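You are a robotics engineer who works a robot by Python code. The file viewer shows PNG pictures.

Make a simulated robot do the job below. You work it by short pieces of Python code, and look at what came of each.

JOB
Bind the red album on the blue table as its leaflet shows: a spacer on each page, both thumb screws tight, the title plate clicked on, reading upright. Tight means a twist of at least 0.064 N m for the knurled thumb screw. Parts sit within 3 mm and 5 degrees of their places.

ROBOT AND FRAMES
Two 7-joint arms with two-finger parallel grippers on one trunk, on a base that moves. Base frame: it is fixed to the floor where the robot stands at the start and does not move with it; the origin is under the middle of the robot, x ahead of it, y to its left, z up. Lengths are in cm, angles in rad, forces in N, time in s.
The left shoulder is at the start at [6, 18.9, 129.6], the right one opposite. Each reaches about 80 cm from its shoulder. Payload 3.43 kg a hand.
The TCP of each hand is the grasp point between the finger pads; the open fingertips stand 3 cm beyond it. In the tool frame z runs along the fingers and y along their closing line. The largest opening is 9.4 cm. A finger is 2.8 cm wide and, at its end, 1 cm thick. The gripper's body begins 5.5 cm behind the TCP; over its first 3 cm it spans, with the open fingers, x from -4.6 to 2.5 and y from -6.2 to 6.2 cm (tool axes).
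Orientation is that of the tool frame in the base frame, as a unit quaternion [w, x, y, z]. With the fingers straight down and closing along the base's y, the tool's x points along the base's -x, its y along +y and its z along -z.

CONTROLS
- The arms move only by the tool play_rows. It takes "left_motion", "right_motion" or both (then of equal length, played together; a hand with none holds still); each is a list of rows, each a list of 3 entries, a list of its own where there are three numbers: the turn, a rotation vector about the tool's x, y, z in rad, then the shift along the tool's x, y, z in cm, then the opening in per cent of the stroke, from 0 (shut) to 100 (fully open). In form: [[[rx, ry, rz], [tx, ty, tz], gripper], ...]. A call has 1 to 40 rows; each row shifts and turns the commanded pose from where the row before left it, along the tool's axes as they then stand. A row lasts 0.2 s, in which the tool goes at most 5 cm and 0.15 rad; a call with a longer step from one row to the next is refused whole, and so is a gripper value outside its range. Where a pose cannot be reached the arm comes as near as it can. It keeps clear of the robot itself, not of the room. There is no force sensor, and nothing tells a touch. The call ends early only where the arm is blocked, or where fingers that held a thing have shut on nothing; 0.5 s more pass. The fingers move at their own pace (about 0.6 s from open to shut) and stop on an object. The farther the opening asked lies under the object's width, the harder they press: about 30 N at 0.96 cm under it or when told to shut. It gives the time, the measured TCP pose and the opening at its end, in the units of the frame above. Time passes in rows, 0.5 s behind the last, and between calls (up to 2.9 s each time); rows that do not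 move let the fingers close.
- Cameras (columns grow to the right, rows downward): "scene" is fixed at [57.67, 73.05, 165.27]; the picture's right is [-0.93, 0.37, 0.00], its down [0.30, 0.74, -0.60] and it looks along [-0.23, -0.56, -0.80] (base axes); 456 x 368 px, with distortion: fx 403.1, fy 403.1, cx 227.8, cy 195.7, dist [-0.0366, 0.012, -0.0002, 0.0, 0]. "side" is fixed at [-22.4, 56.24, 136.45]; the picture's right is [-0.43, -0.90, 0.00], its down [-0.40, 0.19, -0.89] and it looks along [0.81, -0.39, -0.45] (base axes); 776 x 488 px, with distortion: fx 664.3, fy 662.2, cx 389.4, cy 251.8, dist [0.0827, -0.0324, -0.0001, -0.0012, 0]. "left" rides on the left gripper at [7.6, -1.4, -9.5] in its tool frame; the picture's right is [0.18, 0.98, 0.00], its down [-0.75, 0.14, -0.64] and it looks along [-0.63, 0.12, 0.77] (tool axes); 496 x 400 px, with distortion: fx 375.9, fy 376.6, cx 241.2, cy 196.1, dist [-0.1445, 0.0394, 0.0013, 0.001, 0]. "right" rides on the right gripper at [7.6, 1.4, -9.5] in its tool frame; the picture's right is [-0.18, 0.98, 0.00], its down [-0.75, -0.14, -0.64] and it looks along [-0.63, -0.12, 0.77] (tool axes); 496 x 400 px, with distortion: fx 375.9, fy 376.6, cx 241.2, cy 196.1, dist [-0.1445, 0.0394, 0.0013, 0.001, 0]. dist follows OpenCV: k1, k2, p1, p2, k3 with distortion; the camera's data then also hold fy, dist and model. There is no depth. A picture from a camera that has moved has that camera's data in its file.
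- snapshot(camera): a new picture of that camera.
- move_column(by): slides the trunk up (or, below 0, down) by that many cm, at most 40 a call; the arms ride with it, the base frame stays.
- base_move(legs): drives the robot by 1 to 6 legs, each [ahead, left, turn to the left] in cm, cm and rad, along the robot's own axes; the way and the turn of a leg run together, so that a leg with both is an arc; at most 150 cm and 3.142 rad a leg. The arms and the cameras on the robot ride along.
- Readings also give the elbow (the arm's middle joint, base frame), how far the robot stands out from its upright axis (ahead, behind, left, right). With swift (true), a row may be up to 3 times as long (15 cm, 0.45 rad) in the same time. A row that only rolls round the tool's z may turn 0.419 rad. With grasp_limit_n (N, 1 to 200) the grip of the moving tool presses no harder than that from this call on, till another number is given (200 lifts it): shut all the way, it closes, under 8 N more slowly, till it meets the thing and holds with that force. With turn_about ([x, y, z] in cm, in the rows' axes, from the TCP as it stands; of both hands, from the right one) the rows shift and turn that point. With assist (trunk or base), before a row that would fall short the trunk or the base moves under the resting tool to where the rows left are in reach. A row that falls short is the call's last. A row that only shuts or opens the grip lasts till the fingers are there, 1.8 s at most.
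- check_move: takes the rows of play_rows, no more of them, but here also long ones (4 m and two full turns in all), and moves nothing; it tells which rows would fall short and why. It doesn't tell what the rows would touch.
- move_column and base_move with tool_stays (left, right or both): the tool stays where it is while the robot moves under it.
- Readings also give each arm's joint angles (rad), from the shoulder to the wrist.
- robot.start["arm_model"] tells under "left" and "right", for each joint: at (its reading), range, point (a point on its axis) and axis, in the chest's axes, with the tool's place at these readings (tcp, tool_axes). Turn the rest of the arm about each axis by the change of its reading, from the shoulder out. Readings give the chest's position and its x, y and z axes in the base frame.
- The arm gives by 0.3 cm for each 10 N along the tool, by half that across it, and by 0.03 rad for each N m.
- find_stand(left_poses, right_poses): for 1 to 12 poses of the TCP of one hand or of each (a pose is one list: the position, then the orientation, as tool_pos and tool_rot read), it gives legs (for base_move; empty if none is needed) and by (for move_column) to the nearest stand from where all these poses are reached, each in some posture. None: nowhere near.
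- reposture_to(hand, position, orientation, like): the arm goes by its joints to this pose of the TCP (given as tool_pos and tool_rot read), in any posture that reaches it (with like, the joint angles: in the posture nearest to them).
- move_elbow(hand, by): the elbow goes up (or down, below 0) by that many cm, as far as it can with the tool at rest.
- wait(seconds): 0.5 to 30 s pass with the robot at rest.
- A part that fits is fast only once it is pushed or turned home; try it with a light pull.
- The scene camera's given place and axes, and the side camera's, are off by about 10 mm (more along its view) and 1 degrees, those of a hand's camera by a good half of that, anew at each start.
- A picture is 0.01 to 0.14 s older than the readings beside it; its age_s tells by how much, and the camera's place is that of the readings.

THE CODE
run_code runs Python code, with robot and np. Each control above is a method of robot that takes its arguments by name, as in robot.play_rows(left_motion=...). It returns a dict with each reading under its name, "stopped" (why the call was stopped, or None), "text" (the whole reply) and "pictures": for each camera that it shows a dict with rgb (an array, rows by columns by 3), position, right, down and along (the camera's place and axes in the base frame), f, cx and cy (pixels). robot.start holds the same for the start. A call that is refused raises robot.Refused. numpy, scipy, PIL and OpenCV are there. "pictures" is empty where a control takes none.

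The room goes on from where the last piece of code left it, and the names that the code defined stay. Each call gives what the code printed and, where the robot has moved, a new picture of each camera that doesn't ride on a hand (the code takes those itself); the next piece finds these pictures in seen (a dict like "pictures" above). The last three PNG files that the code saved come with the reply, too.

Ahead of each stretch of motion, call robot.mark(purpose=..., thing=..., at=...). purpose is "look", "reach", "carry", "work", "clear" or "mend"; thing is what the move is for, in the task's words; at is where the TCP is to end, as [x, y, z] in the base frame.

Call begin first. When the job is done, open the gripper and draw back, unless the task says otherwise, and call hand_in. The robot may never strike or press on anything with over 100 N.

Request:
begin()

```text
The code runs in /workdir/runs/start0.
time_s: 0.0
left_tool_pos: [33.53, 46.44, 110.9]
left_tool_rot: [-0.001, 0.0, 1.0, 0.0]
left_grip_width: 9.39
left_joint angles: [0.785, 0.241, 0.778, 1.443, 0.0, 0.679, -0.784]
left_elbow: [19.5, 32.48, 150.23]
right_tool_pos: [28.63, 0.87, 114.86]
right_tool_rot: [-0.001, 0.001, 1.0, -0.001]
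right_grip_width: 9.43
right_joint angles: [-0.716, 0.176, 0.335, 2.117, 0.0, 0.513, 0.716]
right_elbow: [16.02, -10.17, 157.43]
trunk travel left (down, up): [-86.8, 12.2]
robot x, y, heading: [-0.15, 0.41, -0.0]
stands out: [39.0, 23.0, 52.7, 28.0]
chest position: [0.28, 0.16, 129.44]
chest axes: [[1.0, 0.0, -0.0009], [0.0, 1.0, -0.0013], [0.0009, 0.0013, 1.0]]
at 0 s; pictures: scene, side
```

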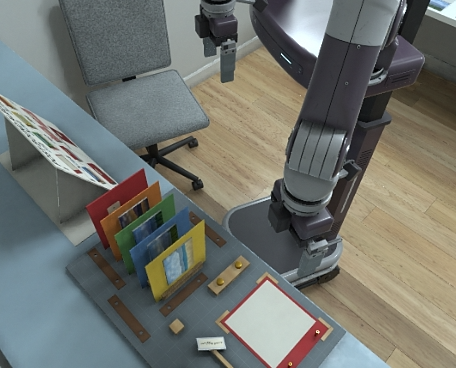

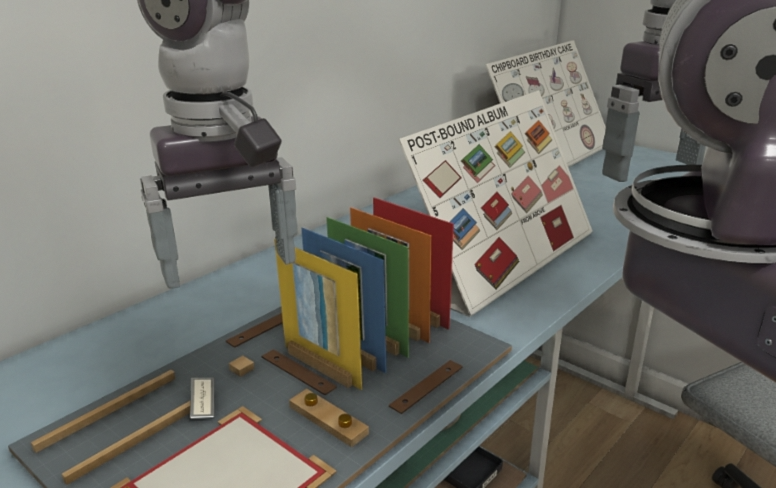

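```python
from PIL import Image
import cv2, json
print(robot.start.keys())
print(robot.start['text'])
print(robot.start['arm_model'])
P={}
for c in ['scene','side','left','right']:
    r=robot.snapshot(camera=c)
    P[c]=r['pictures'][c]
    print(c,{k:v for k,v in P[c].items() if k!='rgb'})
def sv(p,name,s=2,box=None):
    im=Image.fromarray(p['rgb'] if isinstance(p,dict) else p)
    if box: im=im.crop(box)
    im=im.resize((int(im.width*s),int(im.height*s)),Image.LANCZOS); im.save(name)
sv(P['left'],'l.png');sv(P['right'],'r.png');sv(P['side'],'s.png',5,(390,80,610,320))
```

```text
dict_keys(['stopped', 'text', 'time_s', 'left_tool_pos', 'left_tool_rot', 'left_grip_width', 'left_joint angles', 'left_elbow', 'right_tool_pos', 'right_tool_rot', 'right_grip_width', 'right_joint angles', 'right_elbow', 'trunk travel left (down, up)', 'robot x, y, heading', 'stands out', 'chest position', 'chest axes', 'pictures', 'arm_model'])
time_s: 0.0
left_tool_pos: [33.53, 46.44, 110.9]
left_tool_rot: [-0.001, 0.0, 1.0, 0.0]
left_grip_width: 9.39
left_joint angles: [0.785, 0.241, 0.778, 1.443, 0.0, 0.679, -0.784]
left_elbow: [19.5, 32.48, 150.23]
right_tool_pos: [28.63, 0.87, 114.86]
right_tool_rot: [-0.001, 0.001, 1.0, -0.001]
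right_grip_width: 9.43
right_joint angles: [-0.716, 0.176, 0.335, 2.117, 0.0, 0.513, 0.716]
right_elbow: [16.02, -10.17, 157.43]
trunk travel left (down, up): [-86.8, 12.2]
robot x, y, heading: [-0.15, 0.41, -0.0]
stands out: [39.0, 23.0, 52.7, 28.0]
chest position: [0.28, 0.16, 129.44]
chest axes: [[1.0, 0.0, -0.0009], [0.0, 1.0, -0.0013], [0.0009, 0.0013, 1.0]]
{'left': {'at': [0.7847, 0.24016, 0.77877, 1.44286, -0.00052, 0.67963, -0.78435], 'range': [[-2.25147, 2.25147], [-0.31416, 2.70526], [-0.45379, 1.65806], [0.03491, 2.56563], [-2.86234, 2.86234], [-2.00713, 0.95993], [-3.00197, 3.00197]], 'point': [[5.89, 18.73, -9.93], [5.88, 18.71, 0.07], [8.54, 21.36, 15.5], [19.39, 32.19, 20.89], [25.15, 37.95, 16.36], [33.35, 46.13, 2.07], [33.35, 46.15, -4.93]], 'axis': [[-0.0009, -0.0013, 1.0], [-0.7066, 0.7076, 0.0003], [-0.7066, 0.7076, 0.0003], [-0.7066, 0.7076, 0.0003], [-0.4456, -0.4452, 0.7767], [-0.7063, 0.7079, 0.0006], [-0.0009, -0.0017, 1.0]], 'slides': [False, False, False, False, False, False, False], 'tcp': [33.36, 46.17, -18.43], 'tool_axes': [[-1.0, 0.0, -0.0009], [0.0, 1.0, 0.0017], [0.0009, 0.0017, -1.0]]}, 'right': {'at': [-0.71541, 0.17645, 0.33475, 2.11743, 0.00052, 0.51278, 0.71489], 'range': [[-2.25147, 2.25147], [-0.31416, 2.70526], [-0.45379, 1.65806], [0.03491, 2.56563], [-2.86234, 2.86234], [-2.00713, 0.95993], [-3.00197, 3.00197]], 'point': [[5.89, -19.04, -9.98], [5.88, -19.05, 0.02], [7.97, -17.25, 15.65], [16.11, -10.18, 27.82], [21.6, -5.41, 21.99], [28.43, 0.53, 5.98], [28.43, 0.55, -1.02]], 'axis': [[0.0009, 0.0013, -1.0], [-0.6559, 0.7548, 0.0004], [-0.6559, 0.7548, 0.0004], [-0.6559, 0.7548, 0.0004], [0.3712, 0.3231, -0.8705], [-0.6556, 0.7551, 0.0006], [0.0009, 0.0016, -1.0]], 'slides': [False, False, False, False, False, False, False],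 'tcp': [28.44, 0.57, -14.52], 'tool_axes': [[-1.0, -0.0001, -0.0009], [-0.0001, 1.0, 0.0016], [0.0009, 0.0016, -1.0]]}}
scene {'position': array([ 57.67,  73.05, 165.27]), 'right': array([-0.9282,  0.372 ,  0.    ]), 'down': array([ 0.2962,  0.739 , -0.605 ]), 'along': array([-0.2251, -0.5616, -0.7962]), 'f': 403.1, 'cx': 227.8, 'cy': 195.7, 'fy': 403.1, 'dist': array([-0.0366,  0.012 , -0.0002,  0.    ,  0.    ]), 'model': 'radial', 'age_s': 0.044}
side {'position': array([-22.4 ,  56.24, 136.45]), 'right': array([-0.4321, -0.9018,  0.    ]), 'down': array([-0.4045,  0.1938, -0.8938]), 'along': array([ 0.806 , -0.3862, -0.4485]), 'f': 664.3, 'cx': 389.4, 'cy': 251.8, 'fy': 662.2, 'dist': array([ 0.0827, -0.0324, -0.0001, -0.0012,  0.    ]), 'model': 'radial', 'age_s': 0.019}
left {'position': array([ 25.89,  45.02, 120.34]), 'right': array([-0.1838,  0.983 , -0.0016]), 'down': array([0.7532, 0.1419, 0.6422]), 'along': array([ 0.6315,  0.1169, -0.7665]), 'f': 375.9, 'cx': 241.2, 'cy': 196.1, 'fy': 376.6, 'dist': array([-0.1445,  0.0394,  0.0013,  0.001 ,  0.    ]), 'model': 'radial', 'age_s': 0.042}
right {'position': array([ 21.04,   2.34, 124.43]), 'right': array([ 0.1836,  0.983 , -0.003 ]), 'down': array([ 0.7551, -0.1391,  0.6406]), 'along': array([ 0.6293, -0.1198, -0.7679]), 'f': 375.9, 'cx': 241.2, 'cy': 196.1, 'fy': 376.6, 'dist': array([-0.1445,  0.0394,  0.0013,  0.001 ,  0.    ]), 'model': 'radial', 'age_s': 0.02}
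at 0 s; pictures: l.png, r.png, s.png
```

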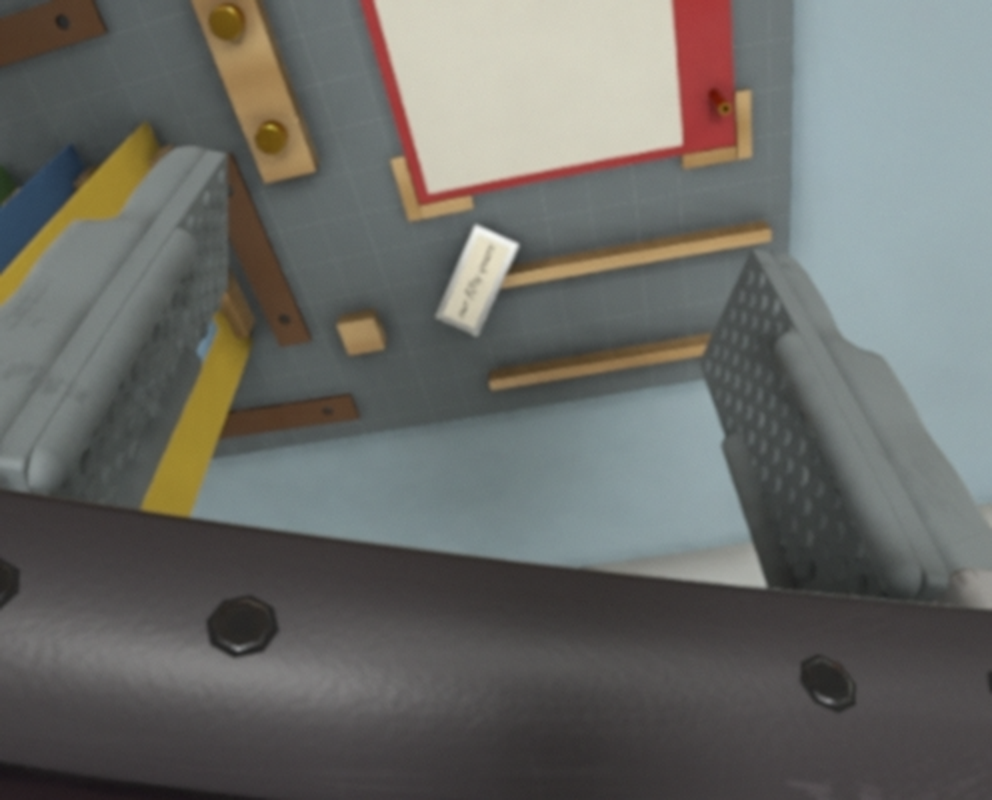

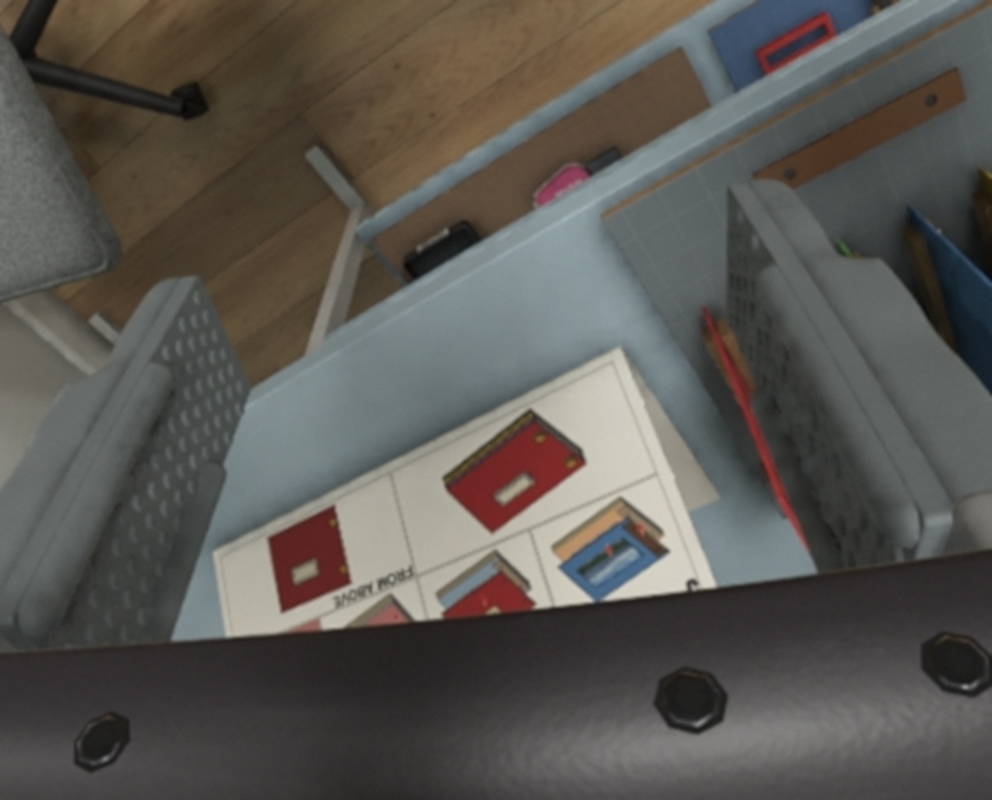

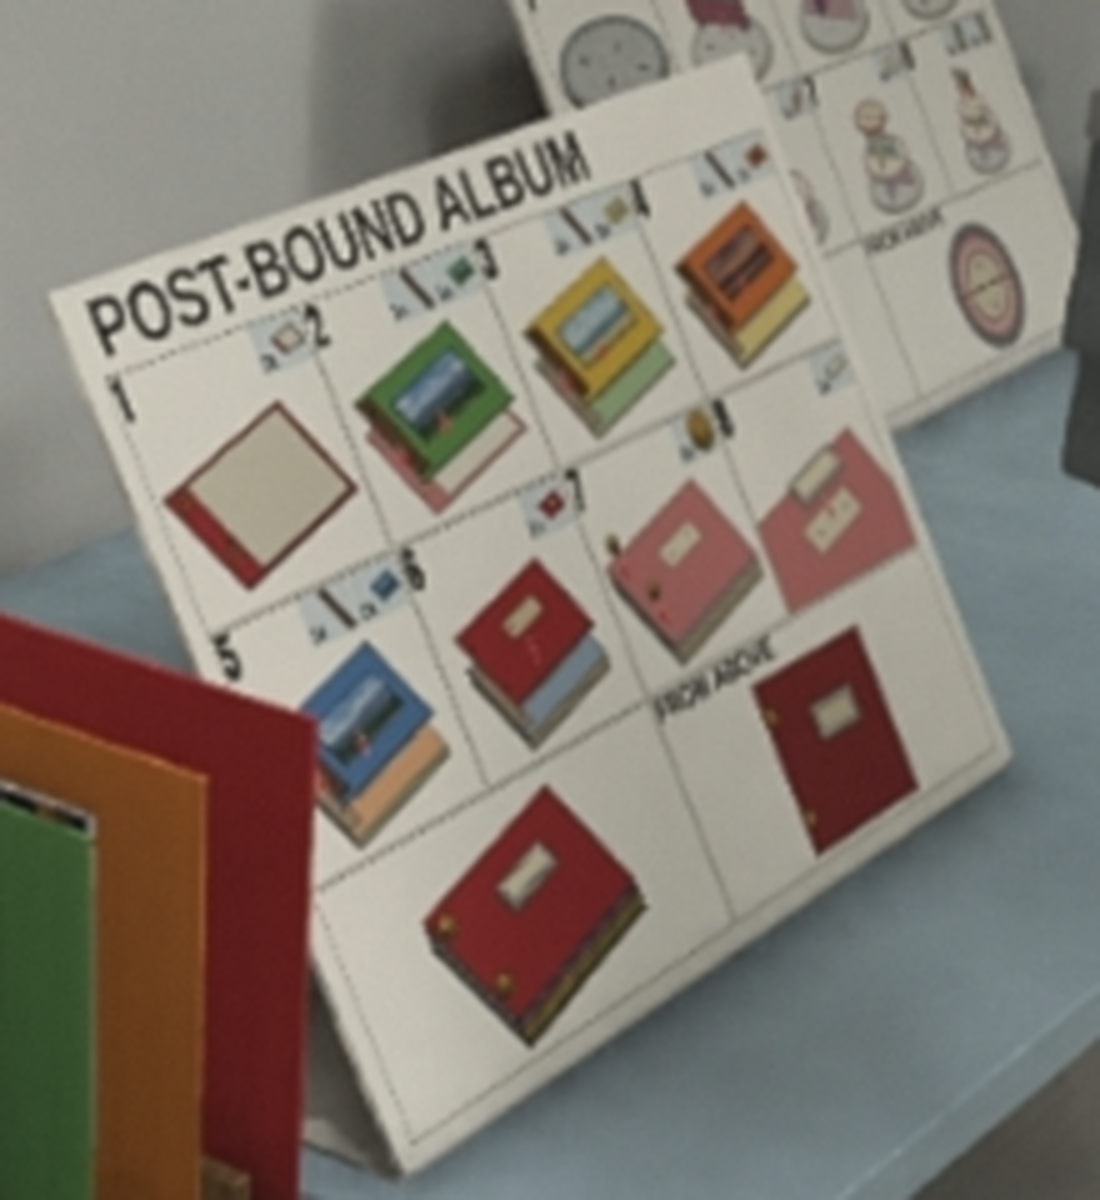

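```python
from scipy.spatial.transform import Rotation as Rot
def snap(c,n=1):
    ps=[robot.snapshot(camera=c)['pictures'][c] for i in range(n)]
    p=dict(ps[-1]); p['rgb']=np.clip(np.mean([q['rgb'].astype(float) for q in ps],0).round(),0,255).astype(np.uint8)
    return p
P0={c:snap(c,8) for c in ['scene','side','left','right']}
print(robot.snapshot(camera='scene')['text'])
sv(P0['scene'],'a.png',4,(60,150,360,368))
sv(P0['side'],'b.png',3,(0,180,520,488))
sv(P0['side'],'c.png',6,(260,185,470,400))
```

```text
taken
at 0 s; pictures: a.png, b.png, c.png
```

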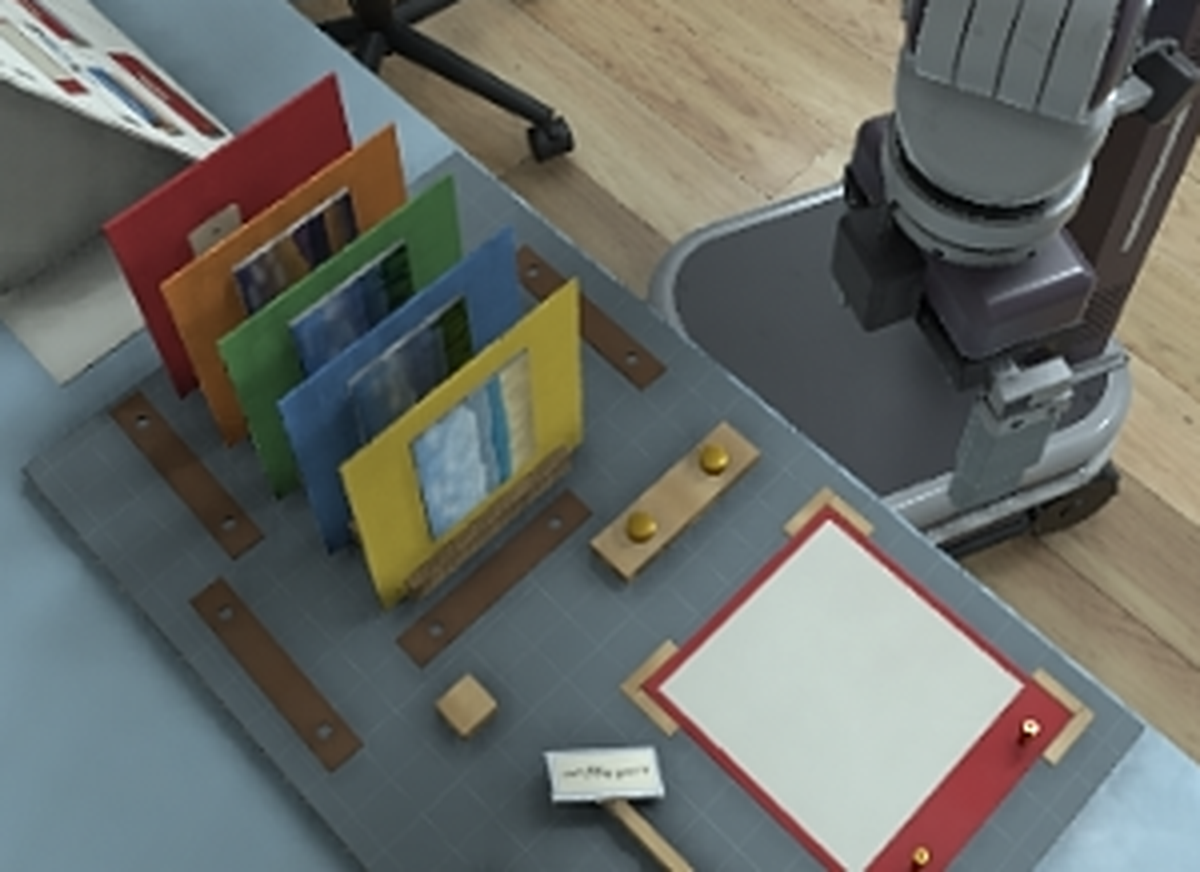

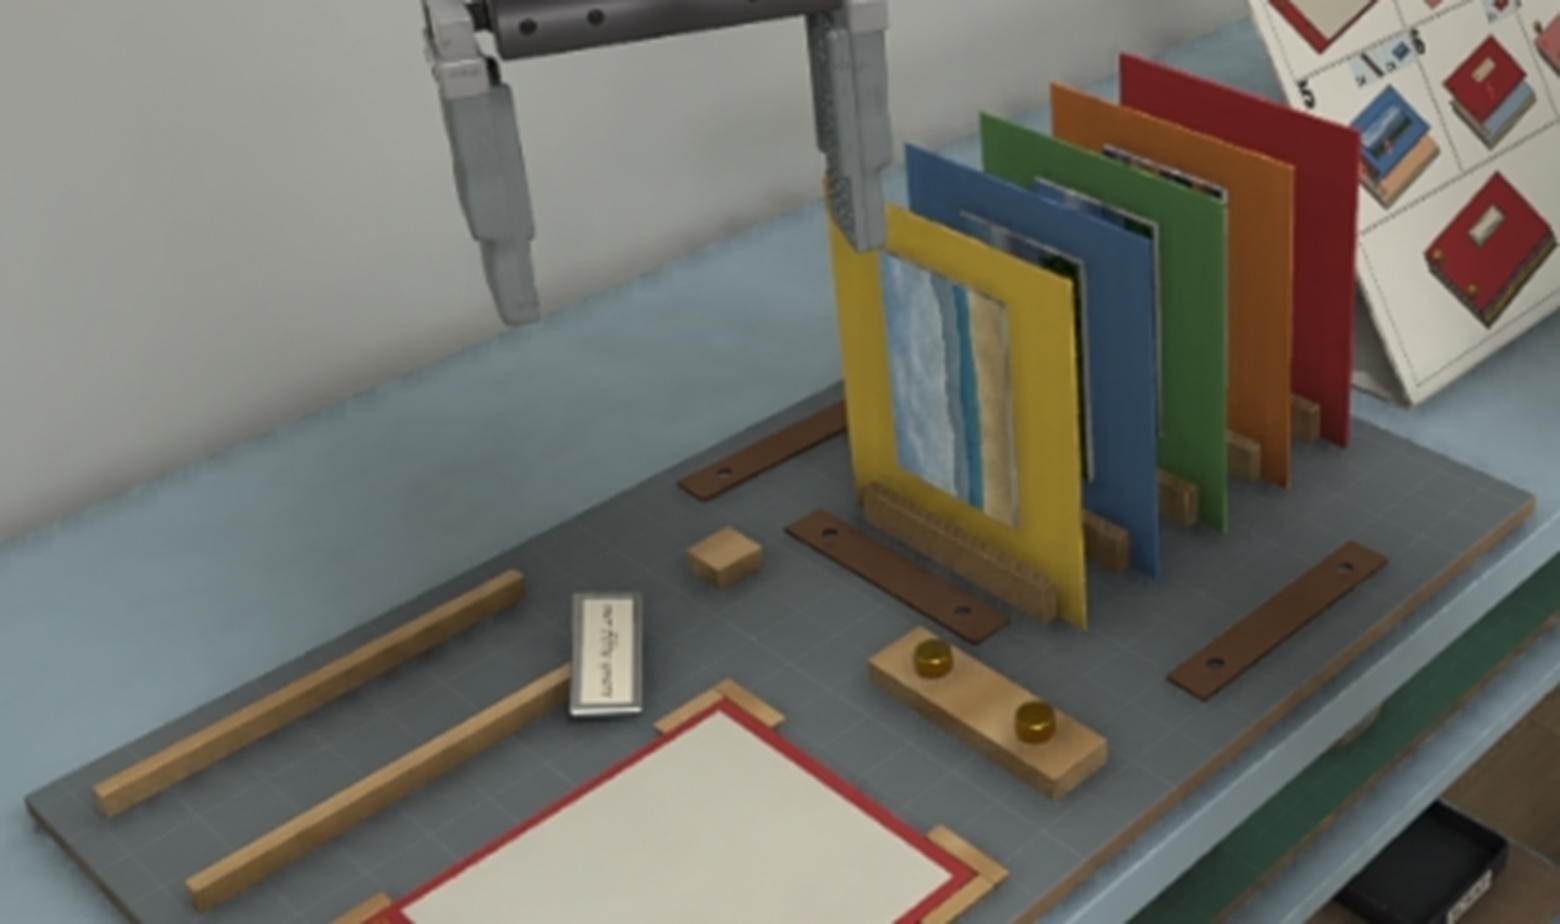

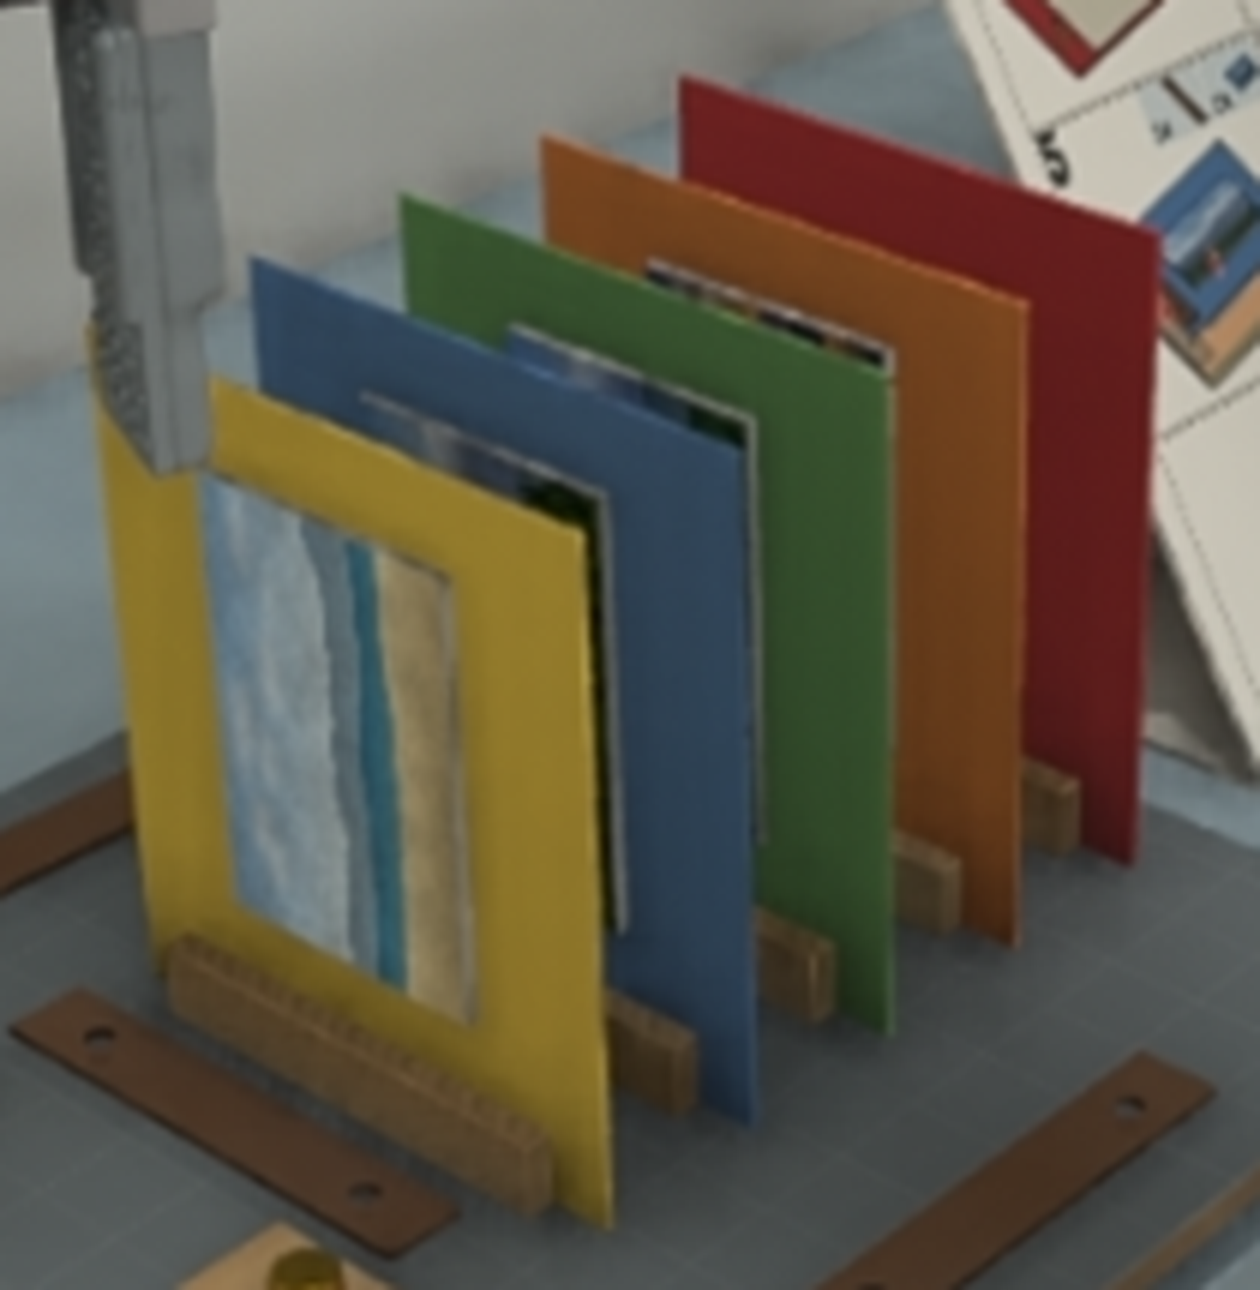

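```python
from PIL import ImageDraw
def svg(p,name,s,box,step=10,pts=None):
    im=Image.fromarray(p['rgb'] if isinstance(p,dict) else p).crop(box)
    im=im.resize((int(im.width*s),int(im.height*s)),Image.BICUBIC)
    d=ImageDraw.Draw(im)
    for u in range((box[0]//step+1)*step,box[2],step):
        x=(u-box[0]+0.5)*s; d.line([(x,0),(x,8)],fill=(255,255,0)); d.text((x+2,8),str(u),fill=(255,255,0))
    for v in range((box[1]//step+1)*step,box[3],step):
        y=(v-box[1]+0.5)*s; d.line([(0,y),(8,y)],fill=(255,255,0)); d.text((10,y-5),str(v),fill=(255,255,0))
    if pts is not None:
        for (u,v) in pts:
            x=(u-box[0]+0.5)*s;y=(v-box[1]+0.5)*s
            d.line([(x-4,y),(x+4,y)],fill=(255,0,255));d.line([(x,y-4),(x,y+4)],fill=(255,0,255))
    im.save(name)
def camR(p):
    R=np.array([p['right'],p['down'],p['along']]).T
    U,S,Vt=np.linalg.svd(R); return U@Vt
def K(p): return np.array([[p['f'],0,p['cx']],[0,p['fy'],p['cy']],[0,0,1.]])
def proj(p,X):
    X=np.atleast_2d(np.array(X,float)); Xc=(X-p['position'])@camR(p)
    x=Xc[:,0]/Xc[:,2];y=Xc[:,1]/Xc[:,2];r2=x*x+y*y
    k1,k2,p1,p2,k3=p['dist']; f=1+k1*r2+k2*r2*r2+k3*r2**3
    xd=x*f+2*p1*x*y+p2*(r2+2*x*x); yd=y*f+p1*(r2+2*y*y)+2*p2*x*y
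    return np.stack([p['f']*xd+p['cx'],p['fy']*yd+p['cy']],1)
def ray(p,uv):
    uv=np.array(uv,float).reshape(-1,1,2)
    n=cv2.undistortPointsIter(uv,K(p),np.array(p['dist'],float),None,None,(3,50,1e-9)).reshape(-1,2)
    d=np.c_[n,np.ones(len(n))]@camR(p).T
    return d/np.linalg.norm(d,axis=1,keepdims=True)
def onz(p,uv,z):
    d=ray(p,uv); t=(z-p['position'][2])/d[:,2]; return p['position']+d*t[:,None]
def tri(obs):
    A=np.zeros((3,3));b=np.zeros(3)
    for p,uv in obs:
        d=ray(p,uv)[0];M=np.eye(3)-np.outer(d,d);A+=M;b+=M@p['position']
    X=np.linalg.solve(A,b); return X,[ (proj(p,X)[0]-uv).round(1) for p,uv in obs]
np.set_printoptions(precision=3,suppress=True,linewidth=160)
A=lambda x,y:(60+x/4-.5,150+y/4-.5)
B=lambda x,y:(x/3-.5,180+y/3-.5)
L=lambda x,y:(x/2-.5,y/2-.5)
sc,sd,lf,rt=[P0[c] for c in ['scene','side','left','right']]
print('white far',tri([(sc,A(660,688)),(sd,B(720,711)),(lf,L(427,194))]))
print('white near',tri([(sc,A(829,519)),(sd,B(953,876))]))
print('screw far',tri([(sc,A(641,524)),(sd,B(933,654)),(lf,L(270,138))]))
print('screw near',tri([(sc,A(714,457)),(sd,B(1036,716)),(lf,L(225,21))]))
print('post far',tri([(sc,A(921,856)),(lf,L(724,108))]))
print('yellow top near',tri([(sc,A(578,277)),(sd,B(1071,282))]))
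print('yellow bot near',tri([(sc,A(583,441)),(sd,B(1086,629))]))
print('red top near',tri([(sc,A(334,73)),(sd,B(1359,131))]))
print('red top far',tri([(sc,A(105,227)),(sd,B(1121,53))]))
print('plate',tri([(sc,A(604,773)),(sd,B(607,651)),(lf,L(478,280))]))
svg(lf,'a.png',8,(150,60,290,200));svg(sd,'b.png',10,(160,340,280,440));svg(sc,'c.png',10,(155,300,255,368))
```

```text
white far (array([46.249, 44.55 , 78.991]), [array([3.3, 1.9]), array([0.1, 1.7]), array([-6.3,  5.2])])
white near (array([33.839, 38.357, 78.563]), [array([0.5, 1.1]), array([ 2. , -1.5])])
screw far (array([43.915, 35.603, 80.344]), [array([2.9, 1.3]), array([1.4, 2.9]), array([-4.7,  7.6])])
screw near (array([38.164, 33.102, 80.303]), [array([3.6, 0.6]), array([1.8, 3.9]), array([-4.5, 11.2])])
post far (array([37.223, 58.585, 82.08 ]), [array([7. , 2.4]), array([-12. ,   7.4])])
yellow top near (array([45.045, 28.475, 96.867]), [array([-0., -0.]), array([-0.,  0.])])
yellow bot near (array([45.421, 27.924, 78.485]), [array([0.1, 0.3]), array([ 0.4, -0.3])])
red top near (array([53.101, 10.043, 96.79 ]), [array([-0.2, -0.8]), array([-0.8,  0.8])])
red top far (array([67.028, 16.292, 96.97 ]), [array([-0.1, -0.3]), array([-0.3,  0.3])])
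plate (array([50.744, 48.28 , 80.353]), [array([3.9, 2.7]), array([-0.6,  1.2]), array([-7.7,  4.4])])
at 0 s; pictures: a.png, b.png, c.png
```

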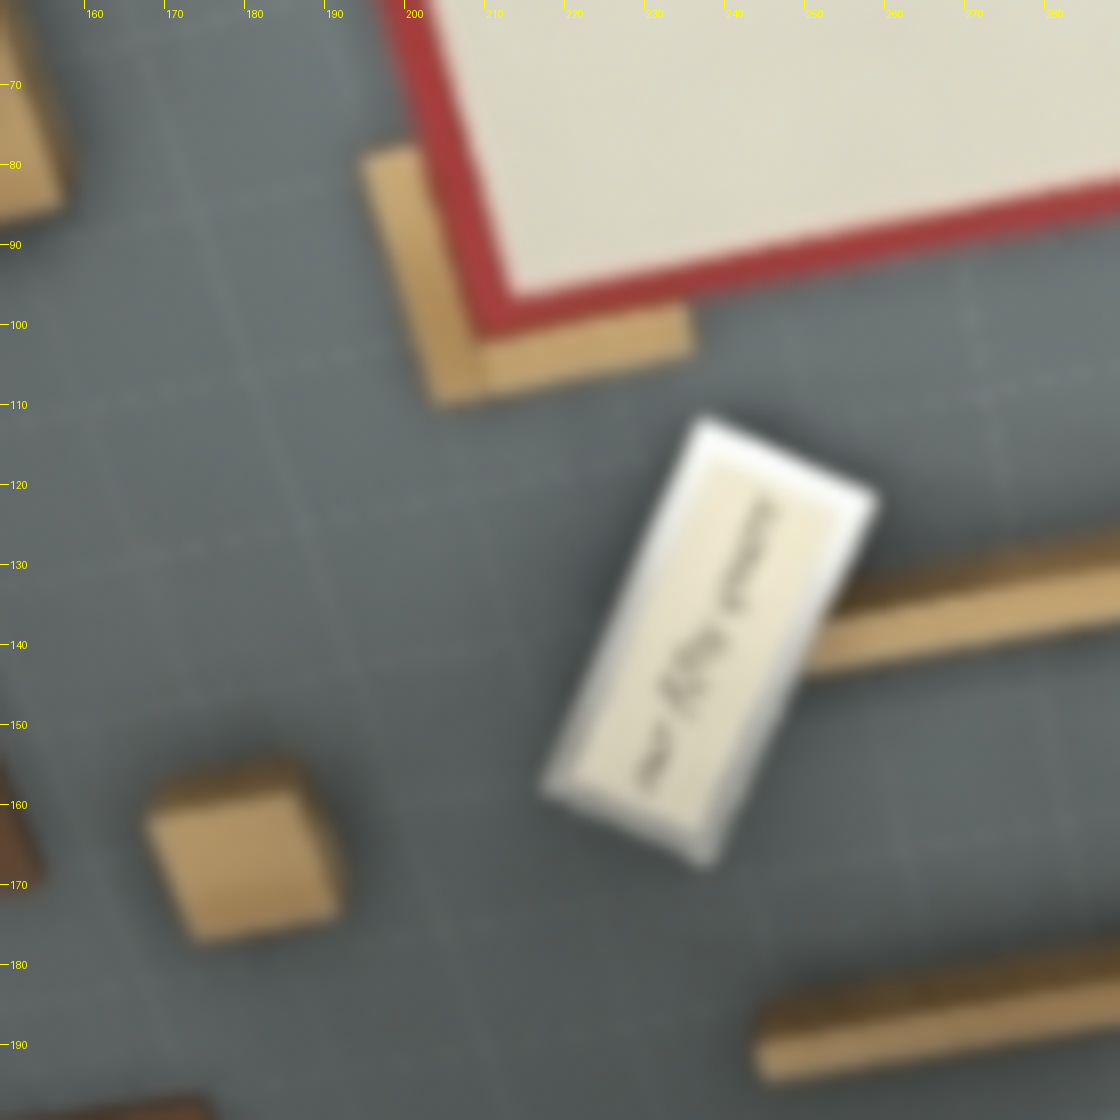

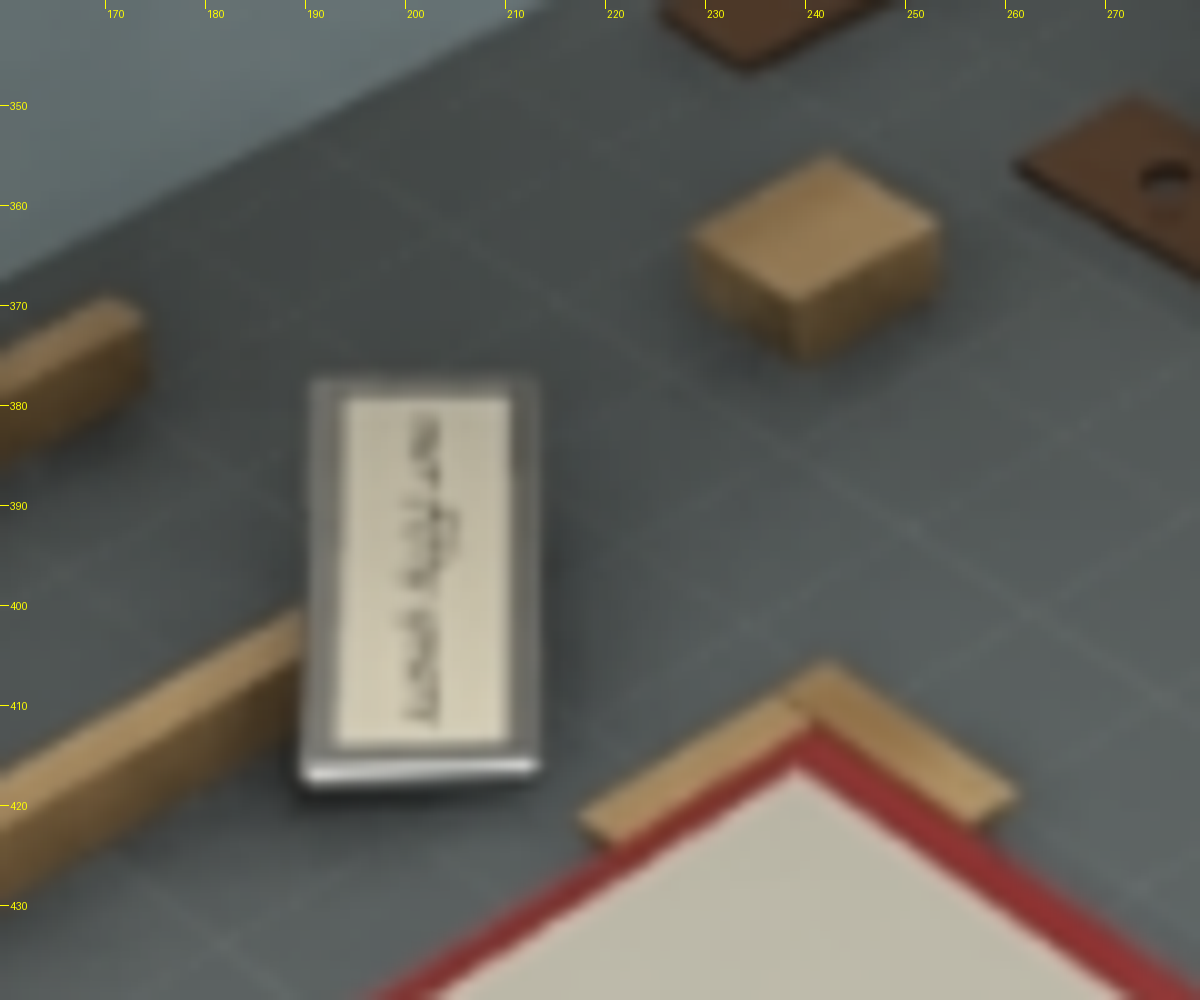

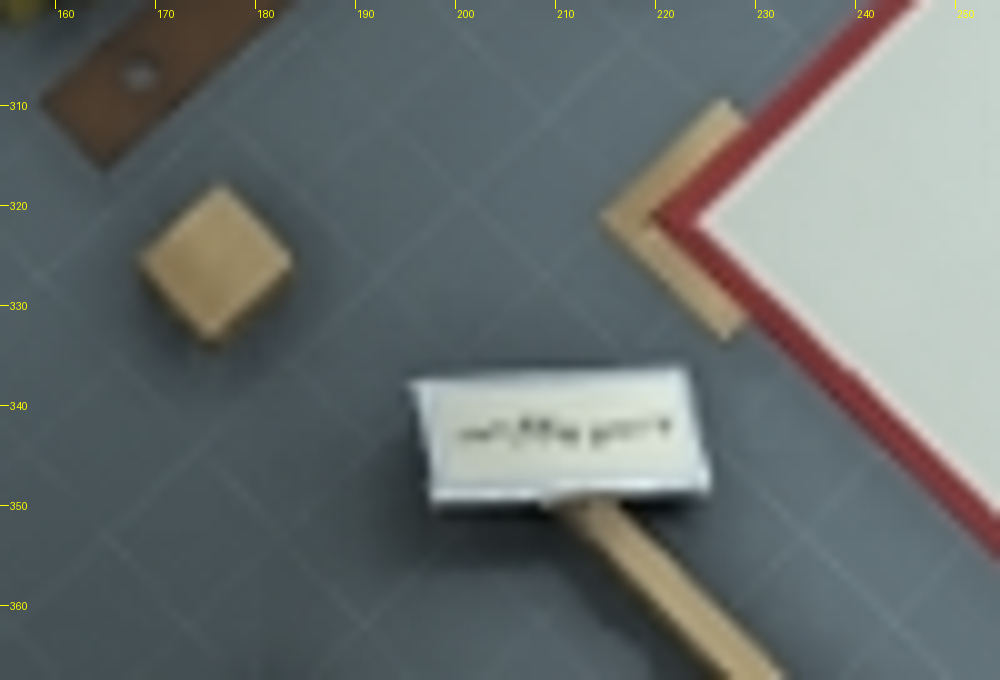

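```python
svg(lf,'a.png',6,(0,0,220,240));svg(lf,'b.png',6,(190,0,410,220));svg(rt,'c.png',6,(280,0,496,280))
```

```text
at 0 s; pictures: a.png, b.png, c.png
```

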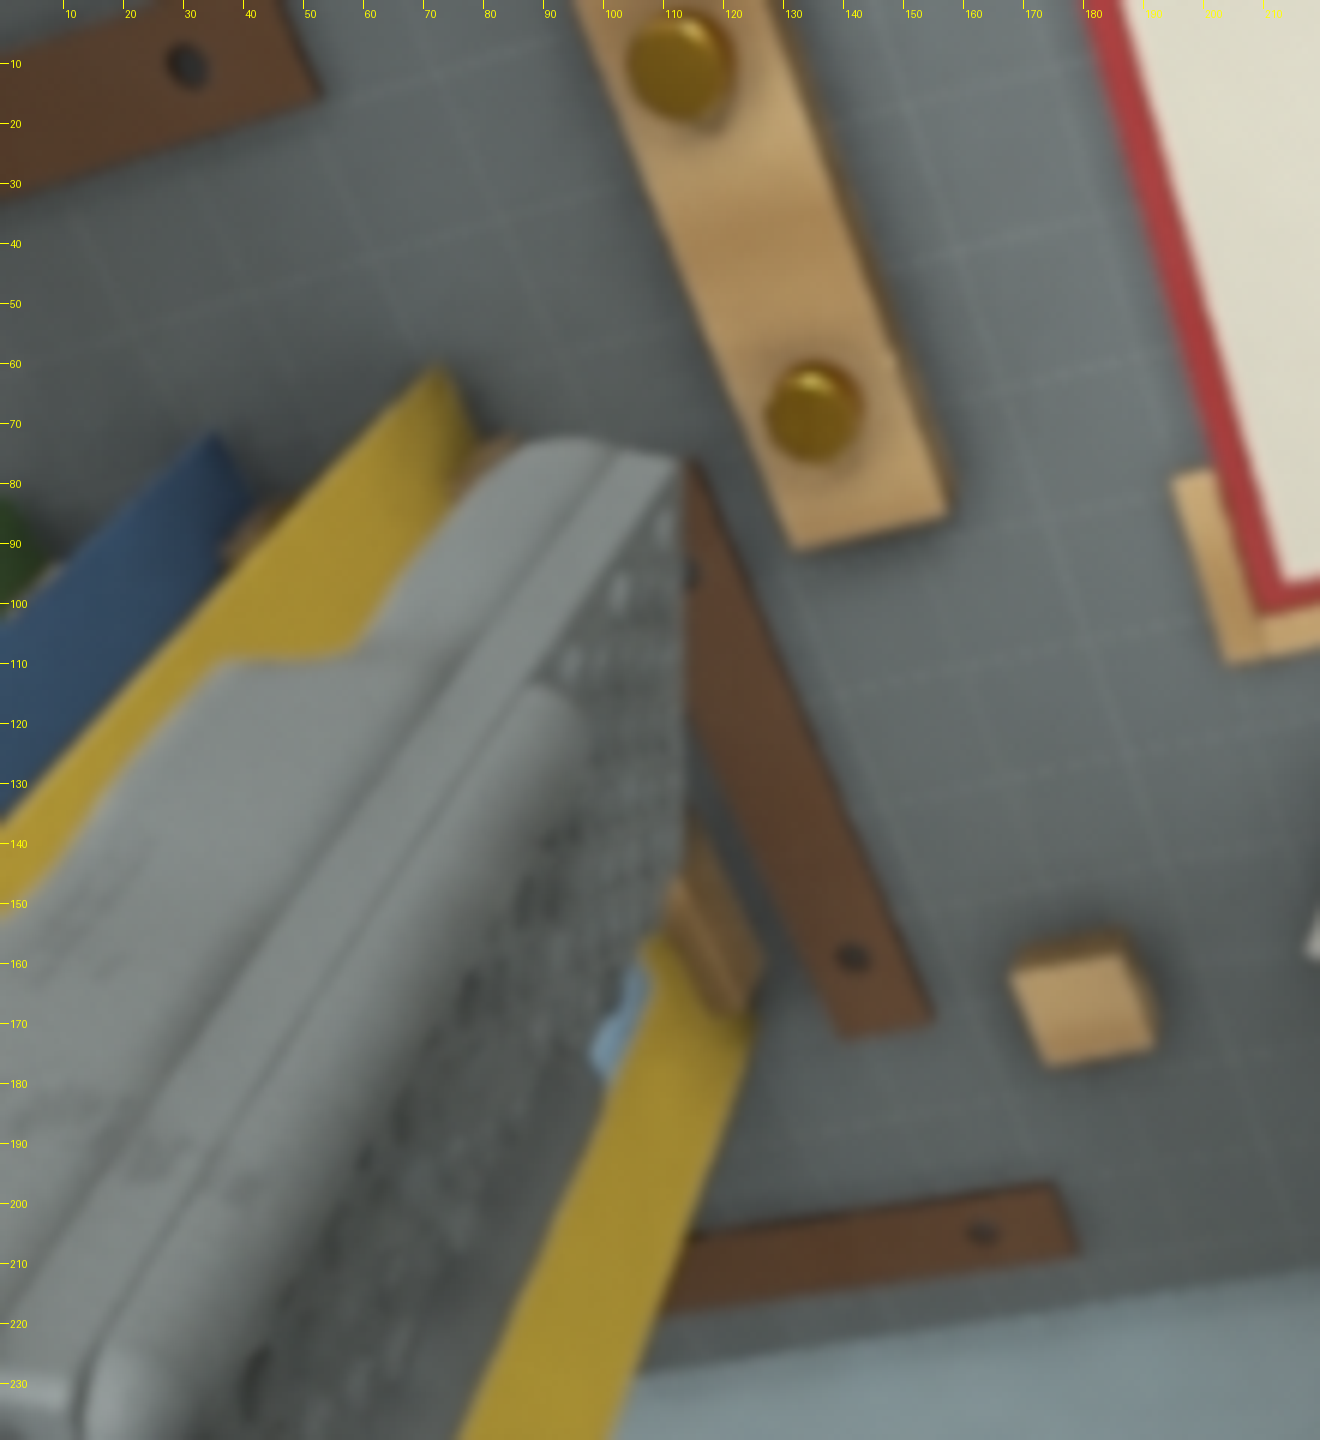

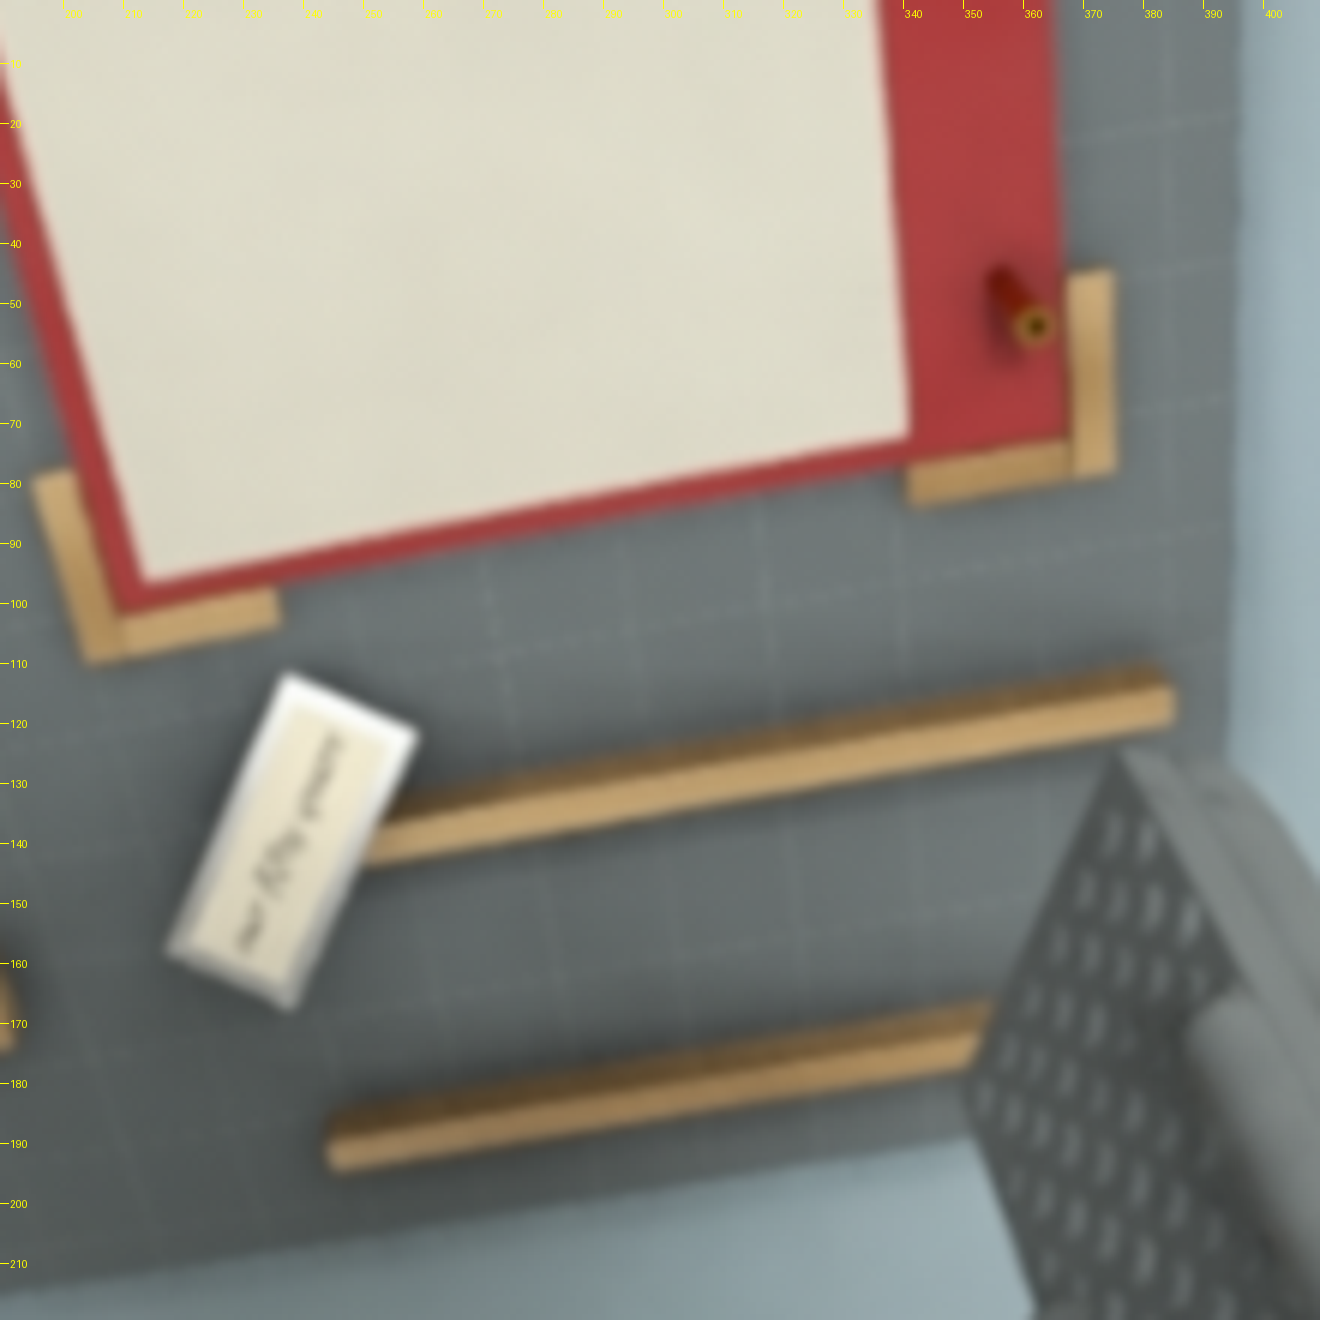

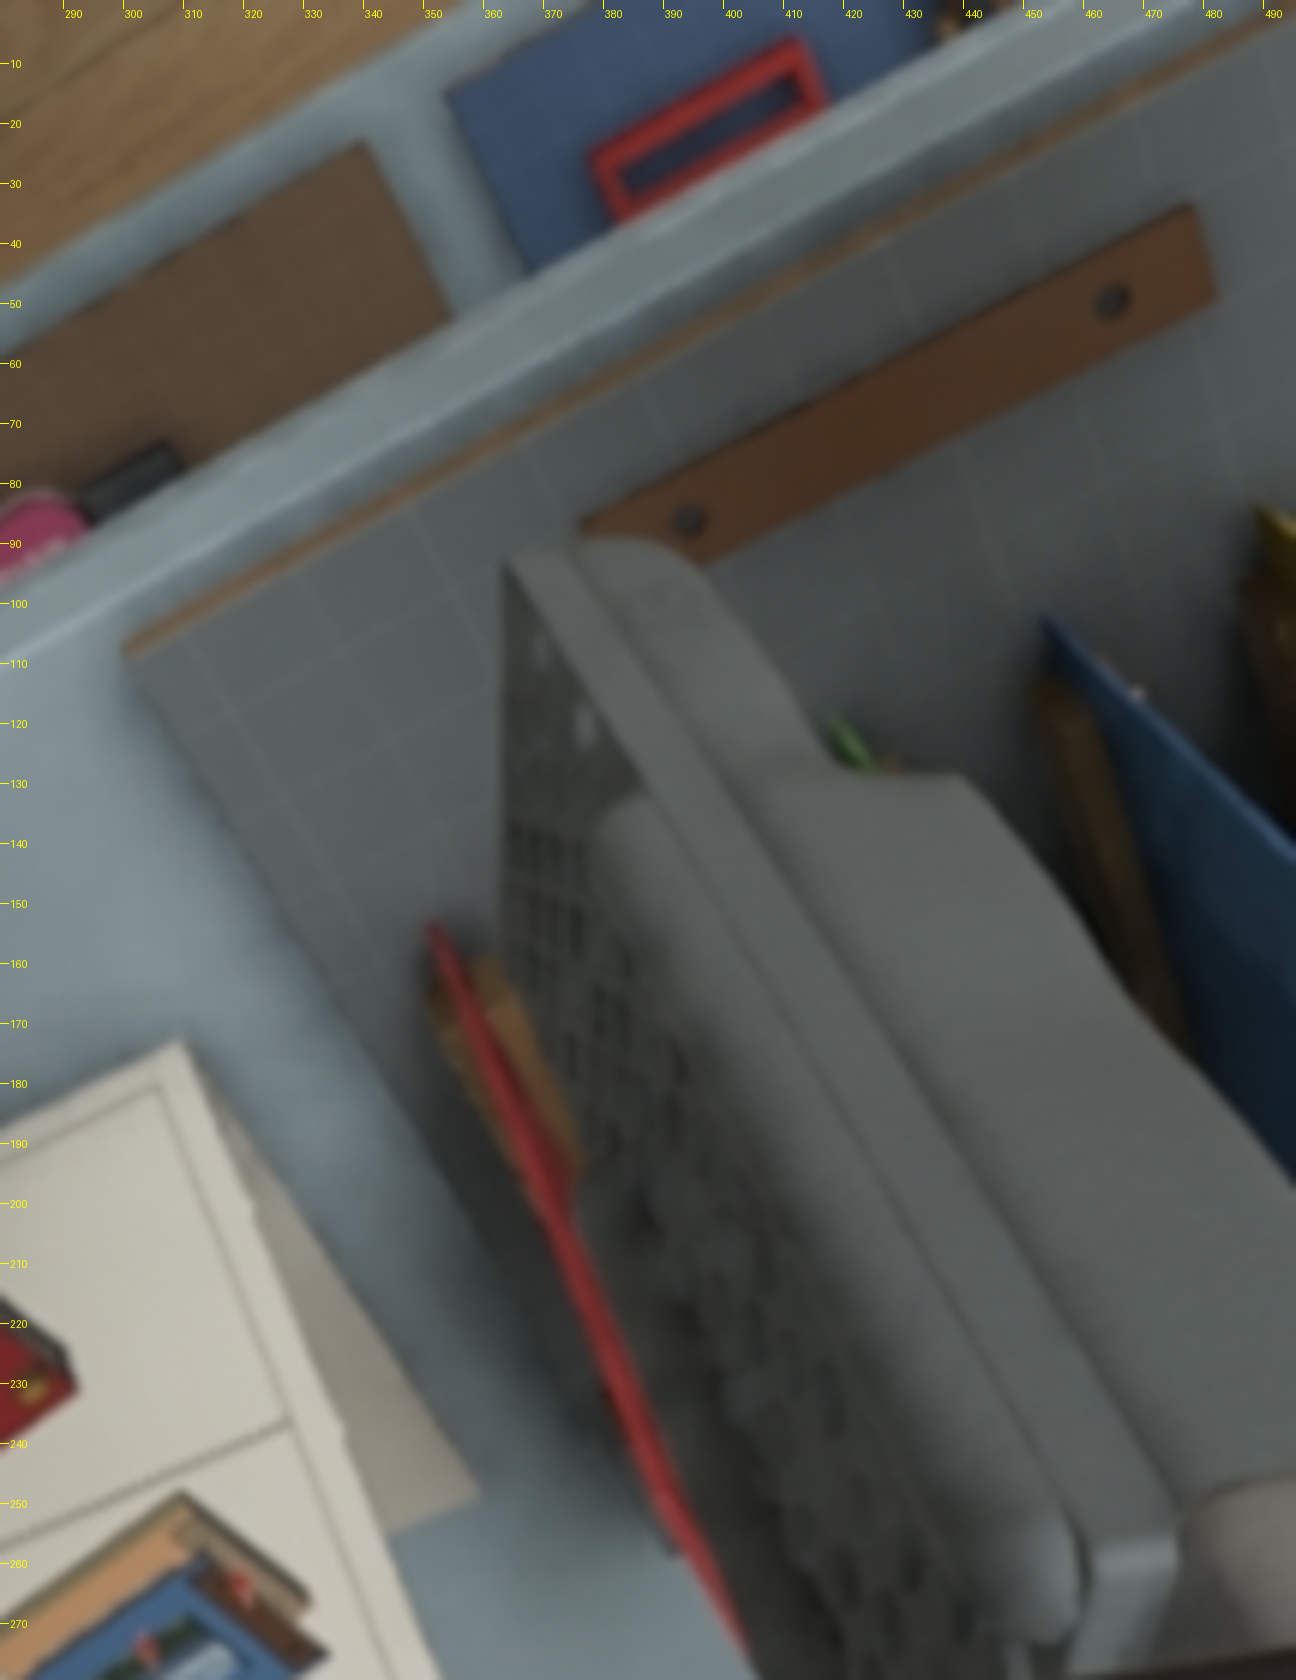

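```python
svg(sc,'a.png',7,(60,160,240,368));svg(sc,'b.png',8,(185,200,350,368));svg(sd,'c.png',6,(215,300,520,488))
```

```text
at 0 s; pictures: a.png, b.png, c.png
```

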